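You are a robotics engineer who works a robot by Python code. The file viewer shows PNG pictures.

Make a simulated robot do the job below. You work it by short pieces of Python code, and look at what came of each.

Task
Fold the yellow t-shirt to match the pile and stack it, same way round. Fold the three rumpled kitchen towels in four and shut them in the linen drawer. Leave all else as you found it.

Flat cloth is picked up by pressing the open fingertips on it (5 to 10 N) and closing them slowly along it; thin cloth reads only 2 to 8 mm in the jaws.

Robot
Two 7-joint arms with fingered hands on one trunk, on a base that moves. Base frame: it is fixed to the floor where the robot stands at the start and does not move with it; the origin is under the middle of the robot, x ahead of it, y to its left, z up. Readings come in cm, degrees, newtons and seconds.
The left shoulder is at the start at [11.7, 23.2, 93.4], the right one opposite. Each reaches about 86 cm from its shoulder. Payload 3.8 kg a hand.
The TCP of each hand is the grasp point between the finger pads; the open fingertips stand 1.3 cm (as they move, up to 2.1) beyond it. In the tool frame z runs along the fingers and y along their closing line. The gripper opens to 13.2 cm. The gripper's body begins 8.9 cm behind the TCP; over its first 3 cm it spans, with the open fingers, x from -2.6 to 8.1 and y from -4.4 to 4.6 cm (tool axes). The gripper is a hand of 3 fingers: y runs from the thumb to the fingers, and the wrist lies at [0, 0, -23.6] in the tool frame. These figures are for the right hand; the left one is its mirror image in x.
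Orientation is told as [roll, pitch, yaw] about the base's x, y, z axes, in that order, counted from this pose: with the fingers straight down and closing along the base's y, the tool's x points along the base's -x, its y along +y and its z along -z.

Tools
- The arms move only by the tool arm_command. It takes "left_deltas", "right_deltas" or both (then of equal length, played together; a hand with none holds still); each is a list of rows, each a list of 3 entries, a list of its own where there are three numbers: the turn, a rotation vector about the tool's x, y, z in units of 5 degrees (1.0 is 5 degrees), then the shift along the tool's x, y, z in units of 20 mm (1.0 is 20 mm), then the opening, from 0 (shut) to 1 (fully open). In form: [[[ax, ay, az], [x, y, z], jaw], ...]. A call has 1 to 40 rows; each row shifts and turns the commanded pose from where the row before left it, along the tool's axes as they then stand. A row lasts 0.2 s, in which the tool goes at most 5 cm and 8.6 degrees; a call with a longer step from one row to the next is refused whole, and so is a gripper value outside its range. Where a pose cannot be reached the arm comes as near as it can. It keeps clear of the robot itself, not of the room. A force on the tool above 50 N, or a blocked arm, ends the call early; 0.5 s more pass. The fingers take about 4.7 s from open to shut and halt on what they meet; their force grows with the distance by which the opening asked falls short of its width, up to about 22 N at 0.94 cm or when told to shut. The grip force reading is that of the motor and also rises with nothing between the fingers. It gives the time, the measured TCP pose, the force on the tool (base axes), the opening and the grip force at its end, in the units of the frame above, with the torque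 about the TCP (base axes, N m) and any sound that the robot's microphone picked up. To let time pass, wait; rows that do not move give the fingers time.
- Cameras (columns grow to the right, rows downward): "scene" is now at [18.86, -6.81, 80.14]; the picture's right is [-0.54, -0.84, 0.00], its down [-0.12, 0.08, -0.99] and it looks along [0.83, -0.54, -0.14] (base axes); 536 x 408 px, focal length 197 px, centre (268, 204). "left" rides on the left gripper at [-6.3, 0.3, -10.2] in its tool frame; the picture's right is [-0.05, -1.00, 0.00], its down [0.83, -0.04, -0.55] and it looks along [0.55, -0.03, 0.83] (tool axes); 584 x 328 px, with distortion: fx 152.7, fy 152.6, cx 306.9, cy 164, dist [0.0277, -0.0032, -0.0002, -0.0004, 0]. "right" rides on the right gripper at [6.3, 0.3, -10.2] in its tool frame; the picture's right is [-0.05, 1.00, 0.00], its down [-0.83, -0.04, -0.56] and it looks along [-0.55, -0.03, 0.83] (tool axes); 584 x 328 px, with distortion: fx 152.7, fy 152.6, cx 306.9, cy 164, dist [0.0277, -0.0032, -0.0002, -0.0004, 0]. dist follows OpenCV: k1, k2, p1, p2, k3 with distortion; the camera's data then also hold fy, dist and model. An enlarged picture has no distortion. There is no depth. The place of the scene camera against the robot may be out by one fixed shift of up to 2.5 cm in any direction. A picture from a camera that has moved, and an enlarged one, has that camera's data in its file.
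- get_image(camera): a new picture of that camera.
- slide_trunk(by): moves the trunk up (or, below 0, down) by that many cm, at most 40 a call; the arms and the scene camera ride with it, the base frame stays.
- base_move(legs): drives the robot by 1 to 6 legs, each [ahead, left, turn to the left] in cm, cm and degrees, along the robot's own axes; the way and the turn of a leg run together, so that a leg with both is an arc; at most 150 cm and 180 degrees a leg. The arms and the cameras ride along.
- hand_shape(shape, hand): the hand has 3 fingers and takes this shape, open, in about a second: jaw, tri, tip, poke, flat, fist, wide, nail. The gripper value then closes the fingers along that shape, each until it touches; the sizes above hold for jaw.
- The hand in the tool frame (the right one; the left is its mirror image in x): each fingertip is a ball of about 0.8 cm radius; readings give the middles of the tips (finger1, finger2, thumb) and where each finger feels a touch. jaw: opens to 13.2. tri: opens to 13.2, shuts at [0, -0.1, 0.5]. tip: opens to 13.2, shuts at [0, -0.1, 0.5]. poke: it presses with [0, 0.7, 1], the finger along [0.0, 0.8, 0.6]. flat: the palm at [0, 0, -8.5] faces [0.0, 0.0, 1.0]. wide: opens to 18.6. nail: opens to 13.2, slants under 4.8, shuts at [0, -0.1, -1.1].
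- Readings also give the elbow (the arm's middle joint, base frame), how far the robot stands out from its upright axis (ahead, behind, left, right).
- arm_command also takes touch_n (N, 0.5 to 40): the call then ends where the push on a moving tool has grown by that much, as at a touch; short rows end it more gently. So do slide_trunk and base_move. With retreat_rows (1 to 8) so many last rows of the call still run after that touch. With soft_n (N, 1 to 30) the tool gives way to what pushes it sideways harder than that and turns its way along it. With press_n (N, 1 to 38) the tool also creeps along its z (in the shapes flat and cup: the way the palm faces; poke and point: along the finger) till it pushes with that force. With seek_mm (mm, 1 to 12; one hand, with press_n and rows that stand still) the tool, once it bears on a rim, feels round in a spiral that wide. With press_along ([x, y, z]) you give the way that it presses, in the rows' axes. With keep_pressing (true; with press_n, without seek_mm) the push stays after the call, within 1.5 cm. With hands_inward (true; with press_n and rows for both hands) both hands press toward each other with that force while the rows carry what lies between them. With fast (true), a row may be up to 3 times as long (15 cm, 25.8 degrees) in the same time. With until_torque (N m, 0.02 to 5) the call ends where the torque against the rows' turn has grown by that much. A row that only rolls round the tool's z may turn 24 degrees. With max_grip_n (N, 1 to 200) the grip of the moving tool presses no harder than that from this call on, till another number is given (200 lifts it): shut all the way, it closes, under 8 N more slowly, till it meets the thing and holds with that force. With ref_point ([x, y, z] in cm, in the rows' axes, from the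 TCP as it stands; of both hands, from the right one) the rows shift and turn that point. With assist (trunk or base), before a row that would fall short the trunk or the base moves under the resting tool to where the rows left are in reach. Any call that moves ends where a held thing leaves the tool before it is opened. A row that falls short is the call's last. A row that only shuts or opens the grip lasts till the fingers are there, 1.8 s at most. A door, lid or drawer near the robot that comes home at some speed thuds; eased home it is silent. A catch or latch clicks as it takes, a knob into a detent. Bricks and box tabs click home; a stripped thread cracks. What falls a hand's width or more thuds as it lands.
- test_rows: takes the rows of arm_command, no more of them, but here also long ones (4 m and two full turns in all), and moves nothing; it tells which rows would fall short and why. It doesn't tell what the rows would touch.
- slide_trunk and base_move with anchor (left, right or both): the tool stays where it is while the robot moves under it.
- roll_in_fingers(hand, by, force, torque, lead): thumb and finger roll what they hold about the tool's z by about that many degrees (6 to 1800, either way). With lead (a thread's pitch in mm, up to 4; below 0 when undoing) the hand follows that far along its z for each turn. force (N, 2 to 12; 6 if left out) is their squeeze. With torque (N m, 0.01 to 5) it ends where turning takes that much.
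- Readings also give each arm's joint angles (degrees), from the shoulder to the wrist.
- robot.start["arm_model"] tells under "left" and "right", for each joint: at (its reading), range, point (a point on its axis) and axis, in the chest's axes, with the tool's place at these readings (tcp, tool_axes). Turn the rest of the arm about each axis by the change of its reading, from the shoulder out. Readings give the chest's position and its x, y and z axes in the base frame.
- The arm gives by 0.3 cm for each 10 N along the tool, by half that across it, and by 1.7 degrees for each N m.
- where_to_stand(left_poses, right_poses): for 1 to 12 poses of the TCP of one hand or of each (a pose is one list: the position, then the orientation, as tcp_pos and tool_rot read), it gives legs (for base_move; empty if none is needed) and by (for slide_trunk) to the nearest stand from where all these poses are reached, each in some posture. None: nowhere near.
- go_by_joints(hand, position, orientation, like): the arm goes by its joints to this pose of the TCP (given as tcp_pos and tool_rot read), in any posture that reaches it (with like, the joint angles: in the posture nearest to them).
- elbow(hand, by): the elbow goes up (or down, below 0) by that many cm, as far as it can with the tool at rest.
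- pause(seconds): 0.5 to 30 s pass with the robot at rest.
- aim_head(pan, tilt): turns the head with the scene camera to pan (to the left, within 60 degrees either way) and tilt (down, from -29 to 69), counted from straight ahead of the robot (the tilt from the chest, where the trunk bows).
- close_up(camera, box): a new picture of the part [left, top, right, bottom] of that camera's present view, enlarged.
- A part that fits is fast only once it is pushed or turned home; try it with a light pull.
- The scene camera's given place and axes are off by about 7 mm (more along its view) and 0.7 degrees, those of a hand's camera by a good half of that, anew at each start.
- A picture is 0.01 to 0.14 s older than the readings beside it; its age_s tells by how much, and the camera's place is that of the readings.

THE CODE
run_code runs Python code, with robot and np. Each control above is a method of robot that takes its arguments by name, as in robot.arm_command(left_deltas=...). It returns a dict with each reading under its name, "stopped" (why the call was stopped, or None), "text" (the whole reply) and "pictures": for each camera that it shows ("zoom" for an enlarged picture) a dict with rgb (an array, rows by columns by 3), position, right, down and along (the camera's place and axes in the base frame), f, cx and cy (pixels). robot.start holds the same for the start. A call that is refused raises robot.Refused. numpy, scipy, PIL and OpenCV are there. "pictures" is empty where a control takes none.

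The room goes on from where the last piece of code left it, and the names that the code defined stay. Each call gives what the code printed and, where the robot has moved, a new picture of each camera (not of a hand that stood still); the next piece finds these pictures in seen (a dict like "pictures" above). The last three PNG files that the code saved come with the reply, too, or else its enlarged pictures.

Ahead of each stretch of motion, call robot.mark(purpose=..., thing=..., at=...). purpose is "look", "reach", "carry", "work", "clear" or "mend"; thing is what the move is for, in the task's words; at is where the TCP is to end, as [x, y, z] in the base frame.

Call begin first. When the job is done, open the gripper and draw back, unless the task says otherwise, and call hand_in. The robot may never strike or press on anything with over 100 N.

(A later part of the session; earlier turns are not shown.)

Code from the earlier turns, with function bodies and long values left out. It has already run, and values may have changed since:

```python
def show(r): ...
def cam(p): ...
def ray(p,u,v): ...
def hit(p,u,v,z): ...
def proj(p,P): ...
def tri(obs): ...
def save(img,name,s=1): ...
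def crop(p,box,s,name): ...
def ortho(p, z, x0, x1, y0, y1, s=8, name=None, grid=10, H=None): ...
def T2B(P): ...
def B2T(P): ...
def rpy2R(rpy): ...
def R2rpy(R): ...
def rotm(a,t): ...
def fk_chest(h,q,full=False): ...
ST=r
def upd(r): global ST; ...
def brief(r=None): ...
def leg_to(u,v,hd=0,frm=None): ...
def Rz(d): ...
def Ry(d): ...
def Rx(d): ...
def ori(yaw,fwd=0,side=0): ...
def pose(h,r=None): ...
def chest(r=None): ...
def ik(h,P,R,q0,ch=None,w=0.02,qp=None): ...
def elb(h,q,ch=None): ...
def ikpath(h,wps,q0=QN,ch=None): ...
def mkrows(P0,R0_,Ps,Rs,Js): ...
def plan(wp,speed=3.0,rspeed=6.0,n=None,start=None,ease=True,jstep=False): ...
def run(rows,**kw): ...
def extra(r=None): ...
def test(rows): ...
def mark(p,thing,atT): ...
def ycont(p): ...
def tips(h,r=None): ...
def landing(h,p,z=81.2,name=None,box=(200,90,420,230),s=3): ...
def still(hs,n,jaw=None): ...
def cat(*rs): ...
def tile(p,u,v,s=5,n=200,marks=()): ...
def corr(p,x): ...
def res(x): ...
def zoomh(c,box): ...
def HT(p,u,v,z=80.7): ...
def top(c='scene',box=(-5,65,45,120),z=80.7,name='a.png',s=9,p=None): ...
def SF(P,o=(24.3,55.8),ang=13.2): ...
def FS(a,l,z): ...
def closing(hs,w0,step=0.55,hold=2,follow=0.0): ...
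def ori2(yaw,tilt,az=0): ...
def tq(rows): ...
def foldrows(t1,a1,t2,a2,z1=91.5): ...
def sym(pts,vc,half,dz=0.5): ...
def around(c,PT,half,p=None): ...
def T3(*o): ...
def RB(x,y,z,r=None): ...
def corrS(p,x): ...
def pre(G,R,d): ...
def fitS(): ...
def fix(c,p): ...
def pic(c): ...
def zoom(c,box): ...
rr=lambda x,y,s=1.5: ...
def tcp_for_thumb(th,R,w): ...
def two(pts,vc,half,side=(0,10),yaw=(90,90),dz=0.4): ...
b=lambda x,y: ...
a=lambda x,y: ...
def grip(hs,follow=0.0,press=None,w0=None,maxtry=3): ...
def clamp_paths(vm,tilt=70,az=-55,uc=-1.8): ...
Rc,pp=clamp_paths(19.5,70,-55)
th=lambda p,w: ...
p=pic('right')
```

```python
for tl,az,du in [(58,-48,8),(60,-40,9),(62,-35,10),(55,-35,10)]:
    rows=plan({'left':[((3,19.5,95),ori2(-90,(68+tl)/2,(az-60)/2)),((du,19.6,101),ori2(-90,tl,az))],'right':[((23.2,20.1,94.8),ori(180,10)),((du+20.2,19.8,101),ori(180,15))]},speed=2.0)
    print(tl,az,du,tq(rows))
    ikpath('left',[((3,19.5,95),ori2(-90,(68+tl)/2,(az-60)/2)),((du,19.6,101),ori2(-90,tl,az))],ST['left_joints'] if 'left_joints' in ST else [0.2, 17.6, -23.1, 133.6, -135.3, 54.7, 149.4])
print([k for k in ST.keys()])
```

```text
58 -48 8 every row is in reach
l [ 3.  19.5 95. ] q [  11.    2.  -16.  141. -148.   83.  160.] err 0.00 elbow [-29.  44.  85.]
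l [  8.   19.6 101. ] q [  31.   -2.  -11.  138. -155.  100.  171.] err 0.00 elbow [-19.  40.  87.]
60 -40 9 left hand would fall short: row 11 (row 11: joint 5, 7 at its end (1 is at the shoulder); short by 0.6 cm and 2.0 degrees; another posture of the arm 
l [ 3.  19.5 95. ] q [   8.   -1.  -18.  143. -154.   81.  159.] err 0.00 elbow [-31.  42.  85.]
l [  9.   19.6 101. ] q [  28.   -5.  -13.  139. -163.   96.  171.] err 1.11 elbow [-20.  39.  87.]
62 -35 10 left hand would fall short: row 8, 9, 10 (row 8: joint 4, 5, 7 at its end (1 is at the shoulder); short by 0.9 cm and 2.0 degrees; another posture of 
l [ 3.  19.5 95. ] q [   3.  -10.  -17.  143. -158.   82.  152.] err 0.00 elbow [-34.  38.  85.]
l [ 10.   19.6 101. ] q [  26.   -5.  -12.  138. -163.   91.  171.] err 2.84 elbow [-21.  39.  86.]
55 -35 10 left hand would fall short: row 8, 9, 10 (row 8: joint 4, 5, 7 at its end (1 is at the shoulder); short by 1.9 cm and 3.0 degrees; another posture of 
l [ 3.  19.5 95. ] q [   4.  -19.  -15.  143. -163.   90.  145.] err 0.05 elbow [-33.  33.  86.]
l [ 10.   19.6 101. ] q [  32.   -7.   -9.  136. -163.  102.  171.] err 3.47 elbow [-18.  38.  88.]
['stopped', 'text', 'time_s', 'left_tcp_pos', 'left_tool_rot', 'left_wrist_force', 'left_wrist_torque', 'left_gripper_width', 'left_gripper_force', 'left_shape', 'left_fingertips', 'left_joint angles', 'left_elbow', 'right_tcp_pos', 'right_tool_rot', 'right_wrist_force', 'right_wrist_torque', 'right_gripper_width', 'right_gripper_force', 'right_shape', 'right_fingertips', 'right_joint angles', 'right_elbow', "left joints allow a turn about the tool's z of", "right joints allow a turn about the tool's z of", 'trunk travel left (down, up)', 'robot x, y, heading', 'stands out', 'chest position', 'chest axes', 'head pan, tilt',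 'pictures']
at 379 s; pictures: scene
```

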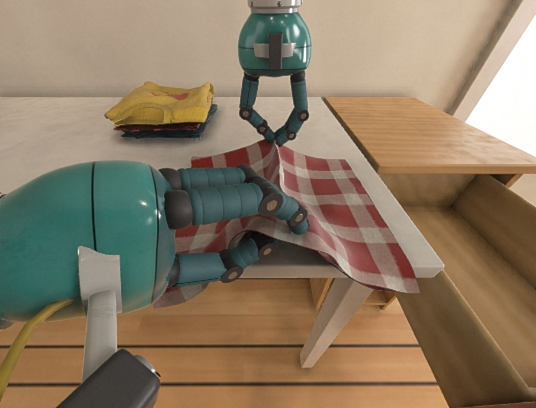

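```python
print(brief())
rows=plan({'left':[((3,19.5,95),ori2(-90,65,-56)),((8,19.6,100.5),ori2(-90,62,-52))],'right':[((23.2,20.1,94.8),ori(180,10)),((28.2,19.8,100.5),ori(180,15))]},speed=2.0)
t=tq(rows); print(t)
if t.startswith('every'):
    mark('work','red kitchen towel: second fold',(8,19.6,100.5))
    run(rows); brief()
    p=pic('scene'); save(p['rgb'],'a.png',2)
    p=pic('left'); save(p['rgb'],'b.png',2)
    p=pic('right'); save(p['rgb'],'c.png',2)
```

```text
t=372.4 stop=None
 l T=[-0.17, 19.33, 87.59] rot=[68.4, 0.1, -159.0] F=[0.4, 0.0, -0.6] w=0.00 gf=22.2 q=[0.2, 17.6, -23.1, 133.6, -135.3, 54.7, 149.4]
 r T=[20.03, 20.32, 87.25] rot=[0.0, 4.9, 170.9] F=[-0.3, 0.3, 0.0] w=1.01 gf=21.6 q=[86.5, 23.3, -67.2, 70.2, -107.2, 87.4, -27.2]
 base T=[-34.0, 20.1] hd=-0.3
None
every row is in reach
t=384.3 stop=None
 l T=[8.12, 19.62, 100.4] rot=[61.7, -0.3, -151.4] F=[0.2, -0.1, -0.6] w=0.00 gf=21.9 q=[27.1, -3.5, -7.9, 137.0, -149.3, 95.6, 163.8]
 r T=[28.2, 19.79, 100.48] rot=[-0.2, 15.0, 170.5] F=[-0.4, 0.3, -0.3] w=1.01 gf=22.4 q=[99.7, 23.4, -63.6, 57.8, -106.9, 89.2, -36.0]
 base T=[-34.0, 20.1] hd=-0.3
at 385 s; pictures: scene, right, left, a.png, b.png, c.png
```

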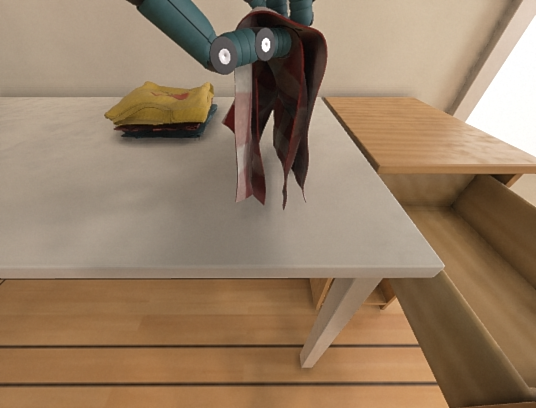

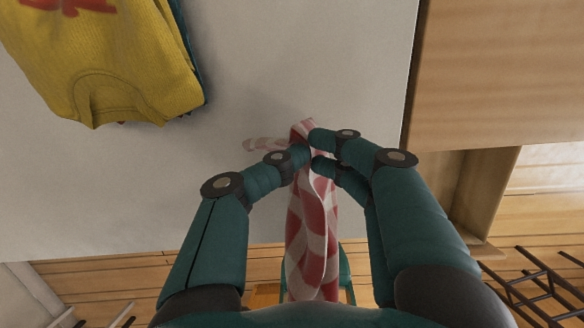

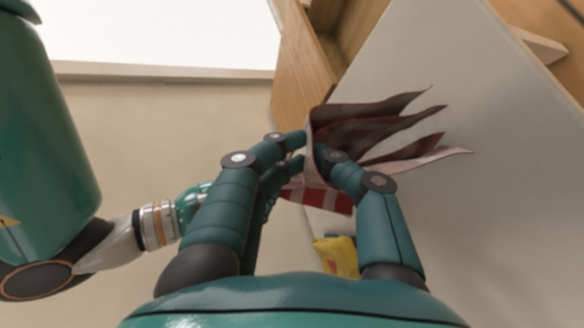

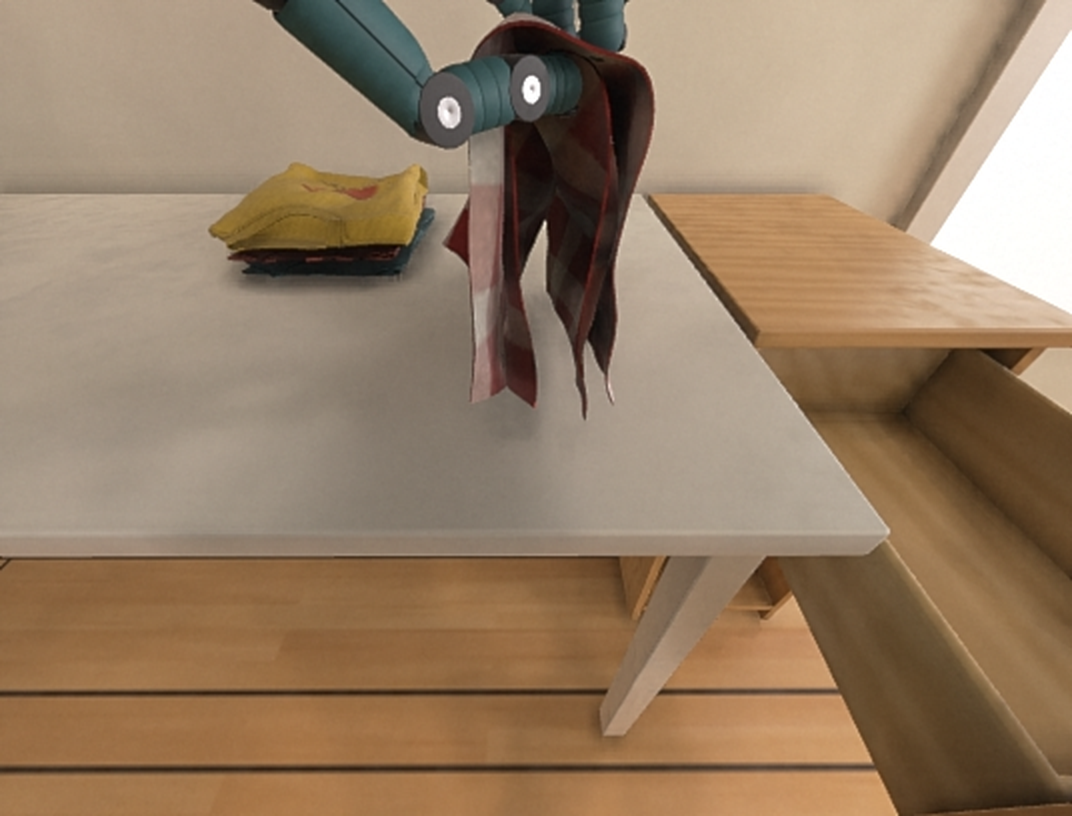

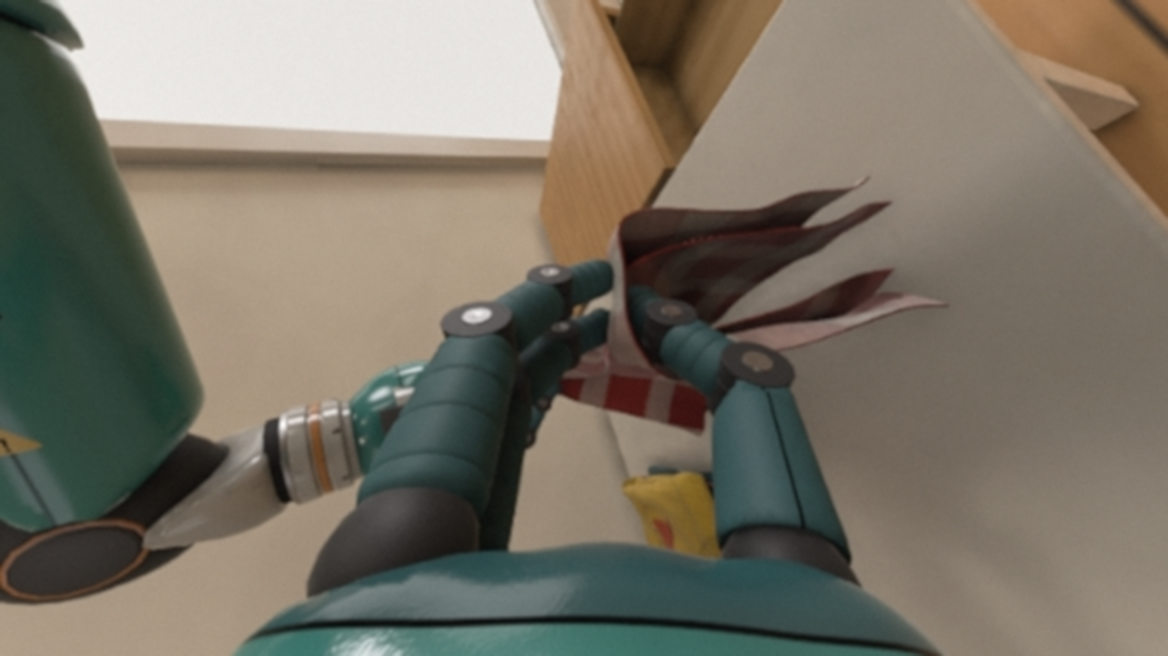

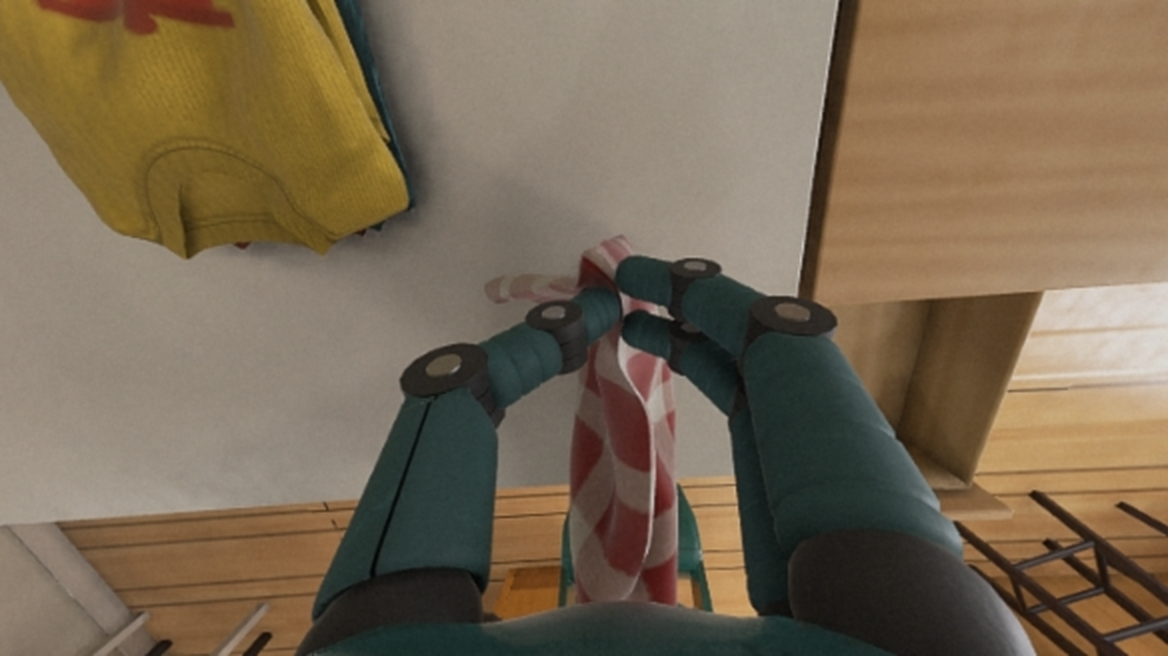

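```python
ps,pl,pr=pic('scene'),pic('left'),pic('right')
print('flap tip',T3((ps,445/2,243/2),(pr,487/2,290/2),(pl,703/2,430/2)))
print('c1',T3((ps,472/2,402/2),(pl,945/2,303/2)))
print('c2',T3((ps,535/2,406/2),(pl,893/2,269/2)))
print('c3',T3((ps,585/2,418/2),(pl,890/2,203/2)))
print('c4',T3((ps,612/2,403/2),(pl,868/2,178/2)))
z=zoom('scene',[200,0,340,220]); save(z['rgb'],'a.png',1)
z=zoom('right',[230,100,360,220]); save(z['rgb'],'b.png',1)
z=zoom('left',[260,70,490,240]); save(z['rgb'],'c.png',1)
```

```text
flap tip (array([26.6, 29.6, 86.4]), [0.2, 0.54, 0.45])
c1 (array([ 4.5, 24. , 85.8]), [0.05, 0.05])
c2 (array([ 6.4, 21. , 83.7]), [0.4, 0.4])
c3 (array([ 4.8, 17.9, 84.3]), [0.22, 0.22])
c4 (array([ 4.5, 16.5, 85.7]), [0.18, 0.18])
at 388 s; pictures: a.png, b.png, c.png
```

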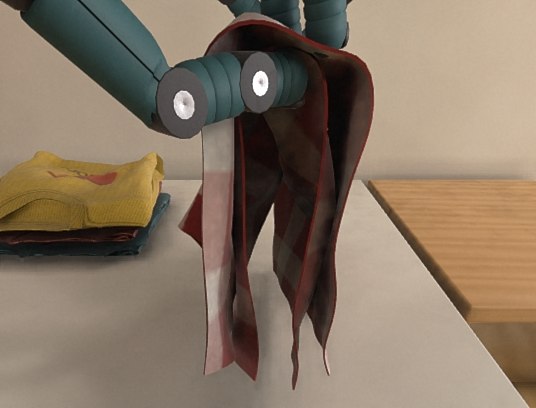

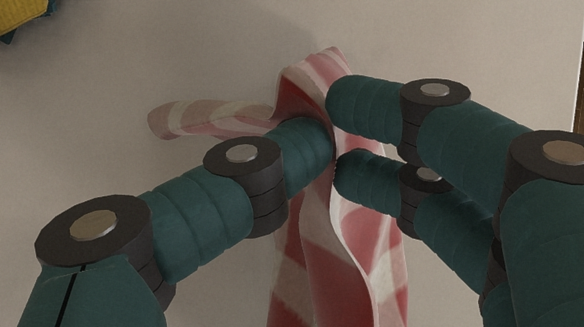

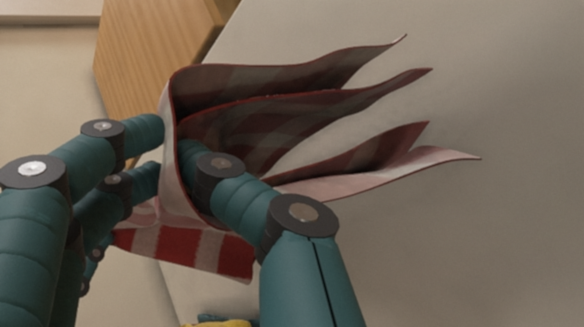

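```python
mark('carry','red kitchen towel to the linen drawer',(-3.4,-9.5,100.4))
upd(robot.base_move(legs=[leg_to(-45.5,-9)])); brief()
upd(robot.aim_head(pan=-8,tilt=58)); 
ps2,pl2,pr2=pic('scene'),pic('left'),pic('right')
save(ps2['rgb'],'a.png',2); save(pl2['rgb'],'b.png',2); save(pr2['rgb'],'c.png',2)
```

```text
t=391.4 stop=None
 l T=[-3.4, -9.22, 100.41] rot=[61.8, -0.3, -151.0] F=[0.4, -0.3, -0.8] w=0.00 gf=22.0 q=[27.0, -3.5, -8.0, 137.0, -149.3, 95.5, 163.7]
 r T=[16.69, -8.89, 100.44] rot=[-0.2, 15.0, 170.8] F=[-0.5, 0.5, -0.2] w=1.01 gf=22.2 q=[99.6, 23.4, -63.7, 58.0, -106.9, 89.2, -35.9]
 base T=[-45.0, -9.7] hd=0.6
at 393 s; pictures: scene, right, left, a.png, b.png, c.png
```

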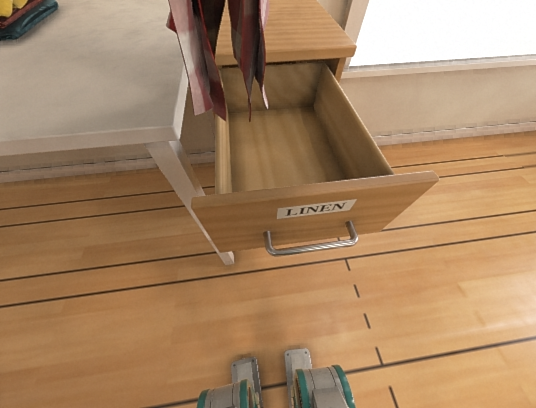

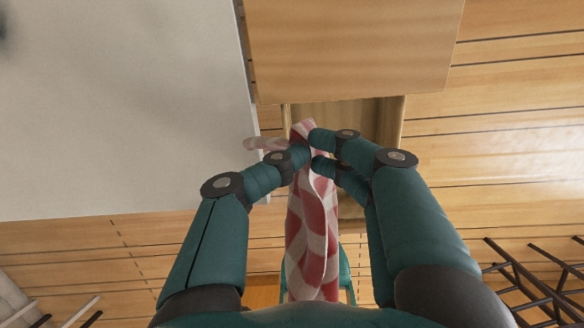

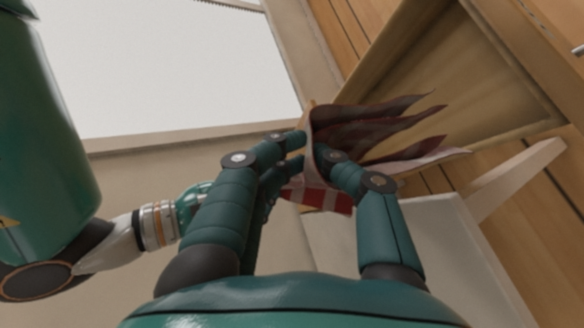

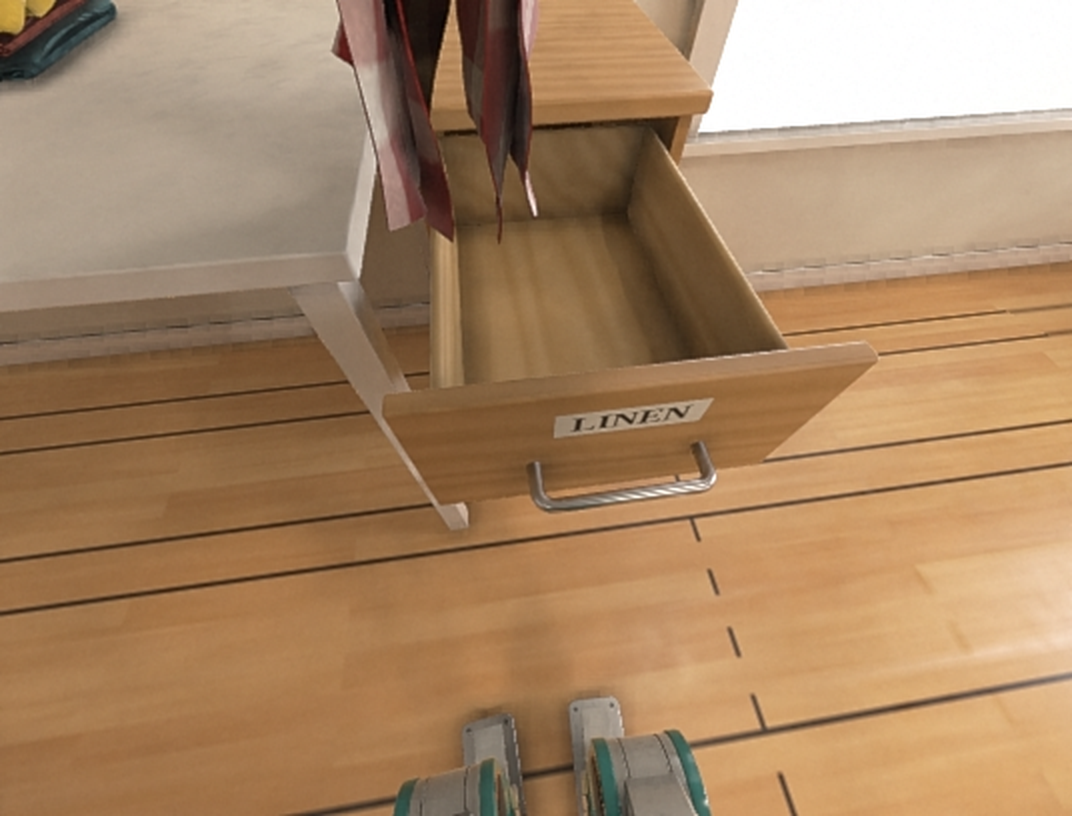

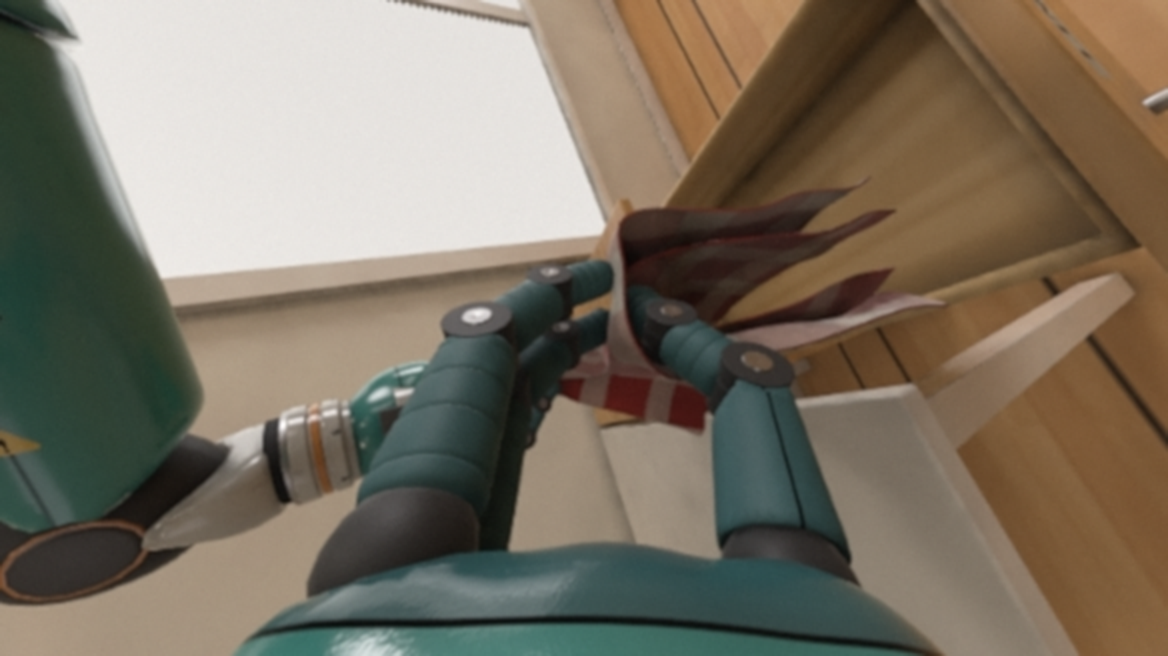

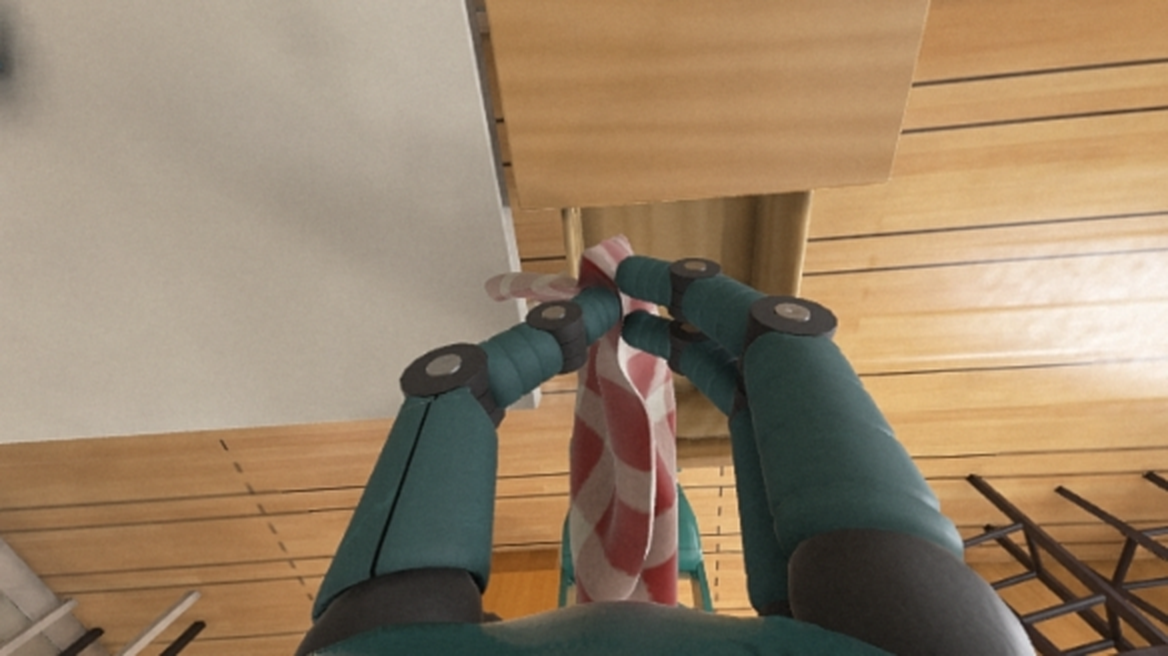

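```python
print('back right floor',T3((ps,905/2,412/2),(ps2,627/2,212/2)))
print('back right top',T3((ps,952/2,350/2),(ps2,648/2,125/2)))
print('front panel top left-near',HT(ps2,384/2,412/2,77.5),HT(ps2,385/2,394/2,77.5),HT(ps2,864/2,342/2,77.5),HT(ps2,879/2,357/2,77.5))
for z in (75,75.5,76.5):
    print(z,'left rim',HT(ps2,430/2,386/2,z).round(1),HT(ps2,445/2,385/2,z).round(1),'right rim',HT(ps2,787/2,348/2,z).round(1),HT(ps2,680/2,168/2,z).round(1), 'rcam',HT(pr2,563/2,208/2,z).round(1),HT(pr2,578/2,208/2,z).round(1),HT(pr2,810/2,192/2,z).round(1))
for z in (60,61,62,63,64):
    print(z,'floor',HT(ps2,463/2,383/2,z).round(1),HT(ps2,457/2,225/2,z).round(1),HT(ps2,627/2,212/2,z).round(1),HT(ps2,690/2,358/2,z).round(1),'lcam',HT(pl2,1103/2,235/2,z).round(1),'rcam',HT(pr2,755/2,197/2,z).round(1))
print('cab top',HT(pr2,520/2,208/2,80.5),HT(pr2,890/2,180/2,80.5))
z=zoom('scene',[180,40,450,260]); save(z['rgb'],'a.png',2)
z=zoom('left',[330,0,584,200]); save(z['rgb'],'b.png',2)
```

```text
back right floor (array([ 28.9, -30.5,  62.8]), [0.28, 0.28])
back right top (array([ 30.3, -31.3,  73. ]), [0.43, 0.43])
front panel top left-near [-12.37  -2.49  77.5 ] [-11.08  -2.45  77.5 ] [-10.8  -33.45  77.5 ] [-12.1 -33.7  77.5]
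75 left rim [-9.  -4.5 75. ] [-9.  -5.6 75. ] right rim [ -8.8 -30.5  75. ] [ 16.5 -30.7  75. ] rcam [21.4 -3.4 75. ] [21.3 -5.  75. ] [ 21.4 -29.5  75. ]
75.5 left rim [-9.3 -4.7 75.5] [-9.4 -5.7 75.5] right rim [ -9.2 -30.   75.5] [ 15.6 -30.2  75.5] rcam [21.4 -3.5 75.5] [21.3 -5.1 75.5] [ 21.4 -29.2  75.5]
76.5 left rim [-10.1  -4.9  76.5] [-10.1  -5.9  76.5] right rim [ -9.9 -29.1  76.5] [ 13.7 -29.3  76.5] rcam [21.3 -3.7 76.5] [21.2 -5.2 76.5] [ 21.3 -28.7  76.5]
60 floor [ 2.1 -4.8 60. ] [32.7 -4.6 60. ] [ 32.8 -31.9  60. ] [  2.4 -32.1  60. ] lcam [-7.7 -5.3 60. ] rcam [ 22. -30.  60.]
61 floor [ 1.3 -4.9 61. ] [31.2 -4.8 61. ] [ 31.3 -31.3  61. ] [  1.7 -31.5  61. ] lcam [-7.8 -5.3 61. ] rcam [ 22.  -29.6  61. ]
62 floor [ 0.6 -5.  62. ] [29.6 -4.9 62. ] [ 29.7 -30.8  62. ] [  0.9 -30.9  62. ] lcam [-8.  -5.3 62. ] rcam [ 21.9 -29.2  62. ]
63 floor [-0.1 -5.2 63. ] [28.1 -5.1 63. ] [ 28.1 -30.2  63. ] [  0.2 -30.3  63. ] lcam [-8.1 -5.4 63. ] rcam [ 21.9 -28.8  63. ]
64 floor [-0.9 -5.3 64. ] [26.5 -5.2 64. ] [ 26.6 -29.6  64. ] [ -0.6 -29.7  64. ] lcam [-8.3 -5.4 64. ] rcam [ 21.8 -28.4  64. ]
cab top [21.29 -0.39 80.5 ] [ 21.62 -32.97  80.5 ]
at 394 s; pictures: a.png, b.png
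```

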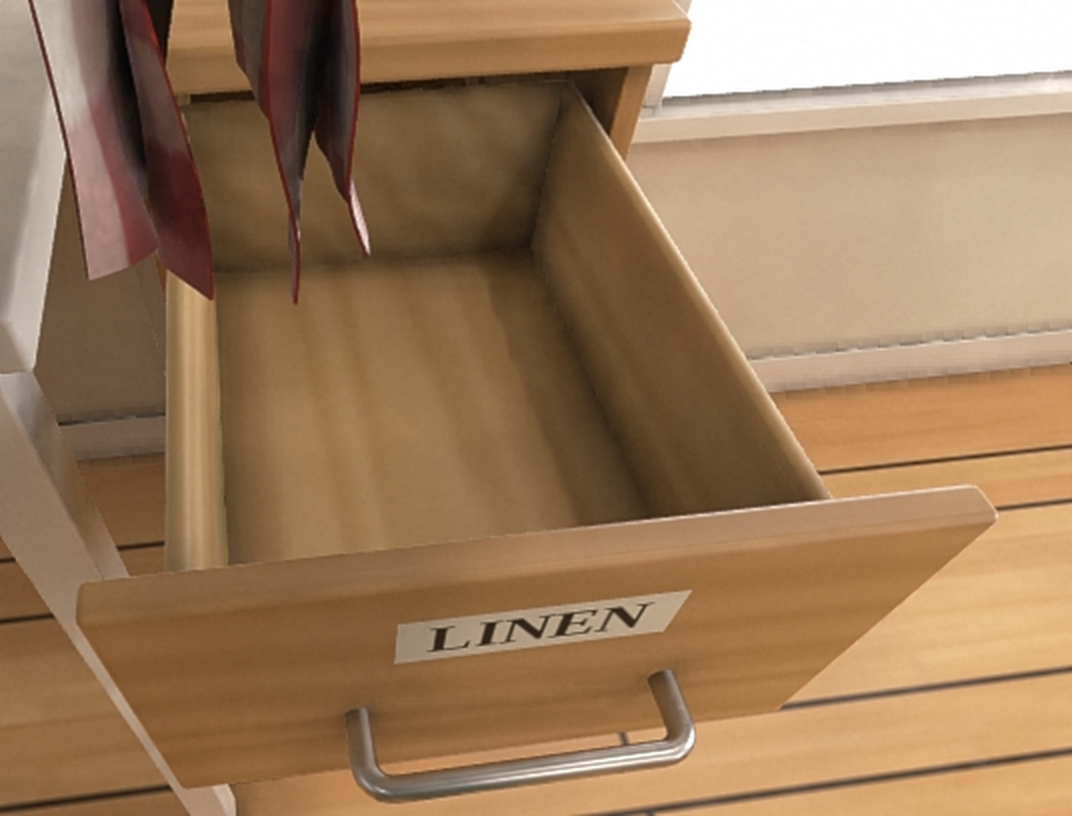

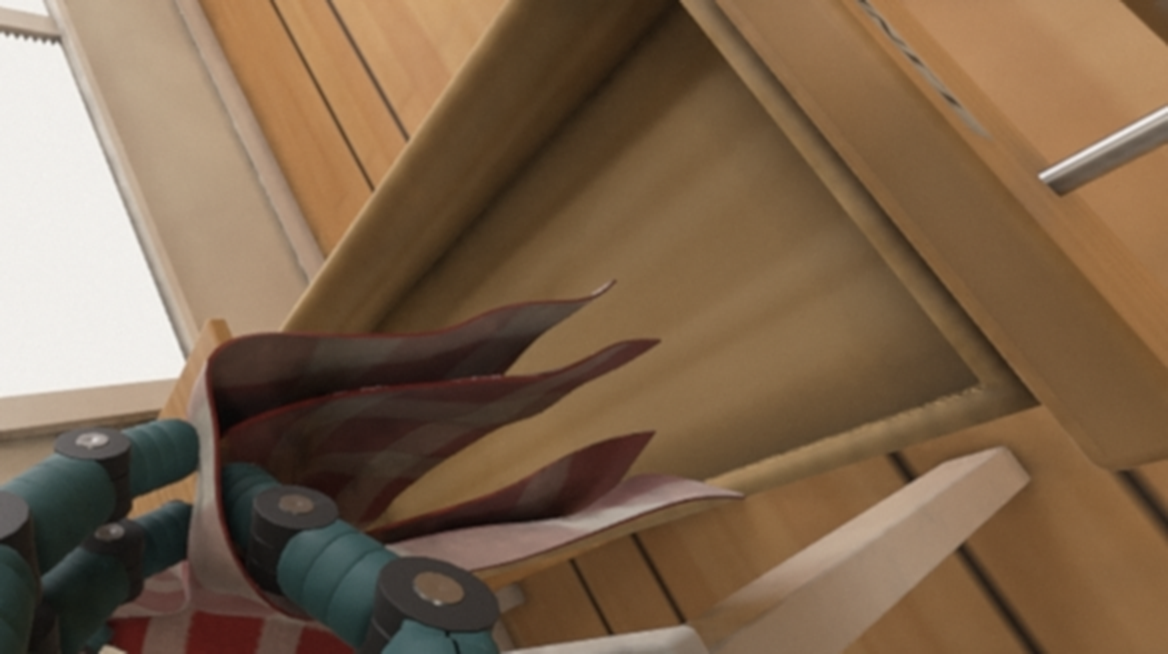

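```python
def handpts(h,w=0.6):
    s=1 if h=='right' else -1; P=[]
    # fingers: tip, knuckles (ball centres with radius)
    o=w/2+0.8
    for x in (1.2,-1.2):
        P+= [(x,o,0.5,0.85),(x,o+1.3,-1.2,1.0),(x,max(3.6,o+1.8),-3.3,1.15),(x,max(3.6,o*0.5+2.2),-6,1.15),(x,3.4,-8.5,1.2)]
    P+= [(0,-o,0.4,0.85),(0,-o-1.3,-1.2,1.0),(0,-max(3.6,o+1.8),-3.3,1.15),(0,-max(3.6,o*0.5+2.2),-6,1.15),(0,-3.3,-8.5,1.2)]
    for z in (-10.5,-13):
        for x in (-1,1):
            for y in (-2.8,0,3): P.append((x,y,z,1.7))
    for z in (-10,-12.5):
        for y in (-1.3,1.9): P.append((s*7.0,y,z,1.2)); P.append((s*4.5,y,z,1.2))
    for z in (-16,-19,-22,-25): P.append((0,0,z,4.0))
    return np.array(P)
BOX={'front':((-12.4,-9.4),(-33.7,-2.4),(60,77.5)),'lwall':((-10,30),(-5.5,-4.2),(60,75)),'rwall':((-10,30),(-31.2,-29.6),(60,75)),'floor':((-10,30),(-31,-4),(55,62.8)),'cab':((21.3,70),(-33.5,-0.4),(77.5,80.5)),'table':((0,69),(0.5,170),(77.3,80.3))}
def clear(h,pT,R,w=0.6):
    H=handpts(h,w); C=B2T(T2B(pT)+H[:,:3]@R.T) if False else np.array([B2T(T2B(pT)+R@x[:3]) for x in H]); out={}
    for k,bx in BOX.items():
        lo=np.array([b_[0] for b_ in bx]); hi=np.array([b_[1] for b_ in bx])
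        d=np.linalg.norm(np.maximum(np.maximum(lo-C,C-hi),0),axis=1)-H[:,3]; out[k]=round(float(d.min()),1)
    return {k:v for k,v in out.items() if v<3}
ql=ST['left_joint angles']; qr=ST['right_joint angles']
for tl,az in [(0,-50),(0,-35),(10,-40),(10,-25),(20,-50),(20,-30),(30,-50)]:
    R=ori2(-90,tl,az); print('tilt',tl,'az',az,clear('left',(-2.5,-24,66),R),clear('left',(-2.5,-24,66),R,3))
    ikpath('left',[((-1,-16,86),ori2(-90,45,-52)),((-3,-4.5,81),ori2(-90,(45+tl)/2,(az-52)/2)),((-2.5,-24,66),R)],ql)
for tl in (25,30,35):
    R=ori(180,tl); print(tl,clear('right',(17.7,-24,66),R),clear('right',(17.7,-24,66),R,3),clear('right',(17.7,-18,70),R),clear('right',(20,-16,82),R))
    ikpath('right',[((20,-16,85),R),((17.2,-4.5,81),R),((17.7,-24,66),R)],qr)
```

```text
tilt 0 az -50 {'front': -0.5, 'rwall': -0.2, 'floor': 1.9} {'front': -0.5, 'rwall': -0.2, 'floor': 1.9}
l [ -1 -16  86] q [  28.    0.  -25.  114. -161.   84.  169.] err 0.00 elbow [-32.  12.  87.]
l [-3.  -4.5 81. ] q [  31.   11.  -22.  114. -154.  103.  171.] err 0.00 elbow [-29.  18.  88.]
l [ -2.5 -24.   66. ] q [  69.  -22.  -23.   18. -163.   72.  171.] err 2.37 elbow [-21.  -4. 101.]
tilt 0 az -35 {'front': 0.6, 'rwall': -0.2, 'floor': 1.9} {'front': 0.6, 'rwall': -0.2, 'floor': 1.9}
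l [ -1 -16  86] q [  28.    0.  -25.  114. -161.   84.  169.] err 0.00 elbow [-32.  12.  87.]
l [-3.  -4.5 81. ] q [  28.    4.  -19.  115. -163.  106.  171.] err 0.26 elbow [-31.  15.  87.]
l [ -2.5 -24.   66. ] q [  77.  -21.   -9.    3. -163.   63.  171.] err 6.73 elbow [-19.  -4. 105.]
tilt 10 az -40 {'front': -1.1, 'rwall': -0.0, 'floor': 1.8} {'front': -1.1, 'rwall': -0.0, 'floor': 1.6}
l [ -1 -16  86] q [  28.    0.  -25.  114. -161.   84.  169.] err 0.00 elbow [-32.  12.  87.]
l [-3.  -4.5 81. ] q [  26.    8.  -20.  117. -159.   99.  171.] err 0.00 elbow [-32.  17.  87.]
l [ -2.5 -24.   66. ] q [  75.  -22.  -13.    3. -162.   56.  171.] err 5.67 elbow [-19.  -4. 104.]
tilt 10 az -25 {'front': -0.2, 'rwall': -0.4, 'floor': 1.8} {'front': -0.2, 'rwall': -0.4, 'floor': 1.6}
l [ -1 -16  86] q [  28.    0.  -25.  114. -161.   84.  169.] err 0.00 elbow [-32.  12.  87.]
l [-3.  -4.5 81. ] q [  24.    4.  -17.  117. -163.  100.  171.] err 1.63 elbow [-33.  15.  86.]
l [ -2.5 -24.   66. ] q [  73.  -19.   -4.    3. -163.   53.  171.] err 10.41 elbow [-18.  -2. 103.]
tilt 20 az -50 {'front': -1.2, 'rwall': 1.4, 'floor': 1.6} {'front': -1.2, 'rwall': 1.4, 'floor': 1.2}
l [ -1 -16  86] q [  28.    0.  -25.  114. -161.   84.  169.] err 0.00 elbow [-32.  12.  87.]
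l [-3.  -4.5 81. ] q [  24.   12.  -20.  118. -153.   93.  167.] err 0.00 elbow [-33.  20.  86.]
l [ -2.5 -24.   66. ] q [  43.  -10.  -33.   60. -163.   70.  171.] err 3.17 elbow [-26.   5.  91.]
tilt 20 az -30 {'front': -1.4, 'rwall': -0.1, 'floor': 1.6} {'front': -1.4, 'rwall': -0.1, 'floor': 1.2}
l [ -1 -16  86] q [  28.    0.  -25.  114. -161.   84.  169.] err 0.00 elbow [-32.  12.  87.]
l [-3.  -4.5 81. ] q [  21.    6.  -19.  120. -163.   94.  171.] err 0.30 elbow [-35.  16.  86.]
l [ -2.5 -24.   66. ] q [  41.  -12.  -21.   56. -163.   65.  171.] err 10.15 elbow [-27.   5.  91.]
tilt 30 az -50 {'front': -1.3, 'rwall': 2.5, 'floor': 1.5} {'front': -1.3, 'rwall': 1.9, 'floor': 0.9}
l [ -1 -16  86] q [  28.    0.  -25.  114. -161.   84.  169.] err 0.00 elbow [-32.  12.  87.]
l [-3.  -4.5 81. ] q [  20.   11.  -18.  119. -152.   88.  163.] err 0.00 elbow [-35.  19.  86.]
l [ -2.5 -24.   66. ] q [  35.   -6.  -36.   70. -163.   61.  171.] err 2.69 elbow [-29.   8.  88.]
25 {'rwall': 0.8, 'floor': 1.4, 'cab': 0.3} {'rwall': 0.4, 'floor': 1.4, 'cab': 0.3} {'cab': 0.9} {'cab': 0.7}
r [ 20 -16  85] q [  90.   31.  -85.   66. -113.   61.  -28.] err 0.00 elbow [ -9. -37. 114.]
r [17.2 -4.5 81. ] q [  93.   12.  -92.   52. -111.   59.  -20.] err 0.00 elbow [-10. -27. 113.]
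r [ 17.7 -24.   66. ] q [  75.   27.  -96.   51. -118.   39.  -29.] err 0.00 elbow [-12. -38. 105.]
30 {'rwall': 0.8, 'floor': 1.3, 'cab': 1.3} {'rwall': 0.4, 'floor': 1.3, 'cab': 1.3} {'cab': 1.8} {'cab': 0.7}
r [ 20 -16  85] q [  90.   33.  -87.   72. -120.   59.  -20.] err 0.00 elbow [-10. -38. 114.]
r [17.2 -4.5 81. ] q [  93.   14.  -95.   58. -118.   57.  -12.] err 0.00 elbow [-10. -28. 113.]
r [ 17.7 -24.   66. ] q [  74.   29.  -98.   56. -130.   37.  -16.] err 0.00 elbow [-12. -39. 105.]
35 {'rwall': 0.8, 'floor': 1.3, 'cab': 2.4} {'rwall': 0.3, 'floor': 1.3, 'cab': 2.4} {'cab': 2.8} {'cab': 0.7}
r [ 20 -16  85] q [  89.   34.  -88.   76. -128.   58.  -13.] err 0.00 elbow [-10. -39. 114.]
r [17.2 -4.5 81. ] q [  94.   15.  -98.   62. -125.   56.   -3.] err 0.00 elbow [-10. -28. 113.]
r [ 17.7 -24.   66. ] q [  74.   30. -100.   60. -142.   37.   -4.] err 0.00 elbow [-13. -40. 104.]
at 394 s; pictures: none, as the robot has not moved
```

```python
q1=ikpath('left',[((-1,-16,86),ori2(-90,45,-56)),((-3,-4.5,81),ori2(-90,35,-58))],ql)
for u in (-2,-1):
  for z in (66.5,69,71):
    for tl in (0,15,30,45):
        s=''
        for az in (-50,-60,-70):
            R=ori2(-90,tl,az); q,e=ik('left',T2B((u,-15,73)),R,q1); q,e=ik('left',T2B((u,-24,z)),R,q)
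            c_=clear('left',(u,-24,z),R,2.5); s+=' | az%d e%.1f q4 %3.0f q5 %4.0f q7 %3.0f cl %.1f'%(az,e,q[3],q[4],q[6],min(list(c_.values())+[3]))
        print(u,z,tl,s)
print(ST['trunk travel left (down, up)'])
```

```text
l [ -1 -16  86] q [  30.    2.  -25.  113. -156.   84.  166.] err 0.00 elbow [-31.  13.  87.]
l [-3.  -4.5 81. ] q [  25.   16.  -20.  117. -145.   89.  161.] err 0.00 elbow [-33.  22.  87.]
-2 66.5 0  | az-50 e2.2 q4  17 q5 -163 q7 171 cl 0.0 | az-60 e0.0 q4  23 q5 -149 q7 171 cl -0.5 | az-70 e0.0 q4  24 q5 -114 q7 167 cl -0.8
-2 66.5 15  | az-50 e3.2 q4  53 q5 -163 q7 171 cl -1.2 | az-60 e0.0 q4  57 q5 -161 q7 171 cl -1.2 | az-70 e0.0 q4  56 q5 -138 q7 171 cl -1.2
-2 66.5 30  | az-50 e2.6 q4  70 q5 -163 q7 171 cl -1.2 | az-60 e0.0 q4  70 q5 -158 q7 171 cl -1.2 | az-70 e0.0 q4  68 q5 -146 q7 162 cl -1.2
-2 66.5 45  | az-50 e1.5 q4  76 q5 -163 q7 171 cl -3.7 | az-60 e0.0 q4  75 q5 -157 q7 154 cl -2.2 | az-70 e0.0 q4  71 q5 -140 q7 146 cl -1.2
-2 69 0  | az-50 e2.5 q4  18 q5 -163 q7 171 cl 0.7 | az-60 e0.0 q4  35 q5 -160 q7 171 cl 0.5 | az-70 e0.0 q4  36 q5 -124 q7 171 cl 0.3
-2 69 15  | az-50 e3.5 q4  59 q5 -163 q7 171 cl -0.4 | az-60 e0.0 q4  62 q5 -162 q7 171 cl -0.4 | az-70 e0.0 q4  61 q5 -142 q7 171 cl -0.4
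-2 69 30  | az-50 e2.8 q4  75 q5 -163 q7 171 cl -1.2 | az-60 e0.0 q4  75 q5 -159 q7 171 cl -1.2 | az-70 e0.0 q4  73 q5 -146 q7 164 cl -1.2
-2 69 45  | az-50 e1.8 q4  81 q5 -163 q7 171 cl -1.7 | az-60 e0.0 q4  80 q5 -158 q7 157 cl -1.2 | az-70 e0.0 q4  77 q5 -142 q7 149 cl -1.2
-2 71 0  | az-50 e2.9 q4  20 q5 -163 q7 171 cl 0.7 | az-60 e0.0 q4  41 q5 -162 q7 171 cl 0.5 | az-70 e0.0 q4  42 q5 -134 q7 171 cl 0.4
-2 71 15  | az-50 e3.7 q4  63 q5 -163 q7 171 cl 1.5 | az-60 e0.0 q4  66 q5 -163 q7 171 cl 1.4 | az-70 e0.0 q4  65 q5 -143 q7 171 cl 1.4
-2 71 30  | az-50 e3.0 q4  78 q5 -163 q7 171 cl 0.3 | az-60 e0.0 q4  79 q5 -160 q7 171 cl 0.3 | az-70 e0.0 q4  76 q5 -147 q7 165 cl 0.3
-2 71 45  | az-50 e1.9 q4  85 q5 -163 q7 171 cl -1.2 | az-60 e0.0 q4  84 q5 -159 q7 158 cl -1.2 | az-70 e0.0 q4  80 q5 -144 q7 151 cl -1.2
-1 66.5 0  | az-50 e1.9 q4  15 q5 -163 q7 171 cl 0.3 | az-60 e0.2 q4  11 q5 -104 q7 170 cl 0.4 | az-70 e0.2 q4  11 q5 -101 q7 160 cl 0.2
-1 66.5 15  | az-50 e2.8 q4  50 q5 -163 q7 171 cl -0.6 | az-60 e0.0 q4  54 q5 -159 q7 171 cl -0.8 | az-70 e0.0 q4  53 q5 -134 q7 171 cl -0.7
-1 66.5 30  | az-50 e2.3 q4  68 q5 -163 q7 171 cl -1.2 | az-60 e0.0 q4  68 q5 -156 q7 171 cl -1.2 | az-70 e0.0 q4  65 q5 -144 q7 162 cl -1.2
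-1 66.5 45  | az-50 e1.3 q4  74 q5 -163 q7 171 cl -2.8 | az-60 e0.0 q4  73 q5 -155 q7 154 cl -1.2 | az-70 e0.0 q4  69 q5 -138 q7 146 cl -1.2
-1 69 0  | az-50 e2.0 q4  16 q5 -163 q7 171 cl 0.7 | az-60 e0.0 q4  29 q5 -152 q7 171 cl 0.5 | az-70 e0.0 q4  29 q5 -113 q7 169 cl 0.4
-1 69 15  | az-50 e3.1 q4  56 q5 -163 q7 171 cl -0.2 | az-60 e0.0 q4  59 q5 -160 q7 171 cl -0.3 | az-70 e0.0 q4  58 q5 -138 q7 171 cl -0.2
-1 69 30  | az-50 e2.5 q4  73 q5 -163 q7 171 cl -1.2 | az-60 e0.0 q4  73 q5 -157 q7 171 cl -1.2 | az-70 e0.0 q4  70 q5 -145 q7 163 cl -1.2
-1 69 45  | az-50 e1.5 q4  79 q5 -163 q7 171 cl -1.2 | az-60 e0.0 q4  78 q5 -156 q7 157 cl -1.2 | az-70 e0.0 q4  74 q5 -141 q7 149 cl -1.2
-1 71 0  | az-50 e2.4 q4  17 q5 -163 q7 171 cl 0.7 | az-60 e0.0 q4  36 q5 -158 q7 171 cl 0.5 | az-70 e0.0 q4  37 q5 -122 q7 171 cl 0.4
-1 71 15  | az-50 e3.3 q4  60 q5 -163 q7 171 cl 1.5 | az-60 e0.0 q4  63 q5 -161 q7 171 cl 1.4 | az-70 e0.0 q4  62 q5 -140 q7 171 cl 1.4
-1 71 30  | az-50 e2.7 q4  76 q5 -163 q7 171 cl 0.3 | az-60 e0.0 q4  77 q5 -158 q7 171 cl 0.3 | az-70 e0.0 q4  74 q5 -145 q7 164 cl 0.3
-1 71 45  | az-50 e1.6 q4  83 q5 -163 q7 171 cl -1.2 | az-60 e0.0 q4  82 q5 -157 q7 158 cl -1.2 | az-70 e0.0 q4  78 q5 -142 q7 151 cl -1.2
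[-46.8, 1.4]
at 394 s; pictures: none, as the robot has not moved
```

```python
rows=plan({'left':[((-1.8,-15,96),ori2(-90,61,-54)),((-1,-16.5,86.5),ori2(-90,60,-56))],'right':[((18.4,-15,96),ori(180,20)),((19.2,-16.5,86.5),ori(180,28))]},speed=2.0)
t=tq(rows); print(t)
print(clear('left',(-1,-16.5,86.5),ori2(-90,60,-56)),clear('right',(19.2,-16.5,86.5),ori(180,28)))
if t.startswith('every'):
    mark('carry','red kitchen towel into the linen drawer',(-1,-16.5,86.5))
    run(rows); brief()
    ps2,pl2,pr2=pic('scene'),pic('left'),pic('right')
    save(ps2['rgb'],'a.png',2); save(pl2['rgb'],'b.png',2); save(pr2['rgb'],'c.png',2)
```

```text
every row is in reach
{} {}
t=396.5 stop=None
 l T=[-0.98, -16.48, 86.52] rot=[59.9, 0.1, -155.1] F=[0.2, -0.2, -0.6] w=0.00 gf=21.7 q=[18.1, -4.1, -18.9, 114.3, -152.2, 69.2, 150.3]
 r T=[19.2, -16.46, 86.52] rot=[0.0, 27.9, 170.8] F=[-0.3, 0.1, 0.1] w=1.01 gf=21.2 q=[83.0, 33.4, -71.4, 73.9, -125.6, 69.6, -26.9]
 base T=[-45.0, -9.7] hd=0.6
at 397 s; pictures: scene, right, left, a.png, b.png, c.png
```

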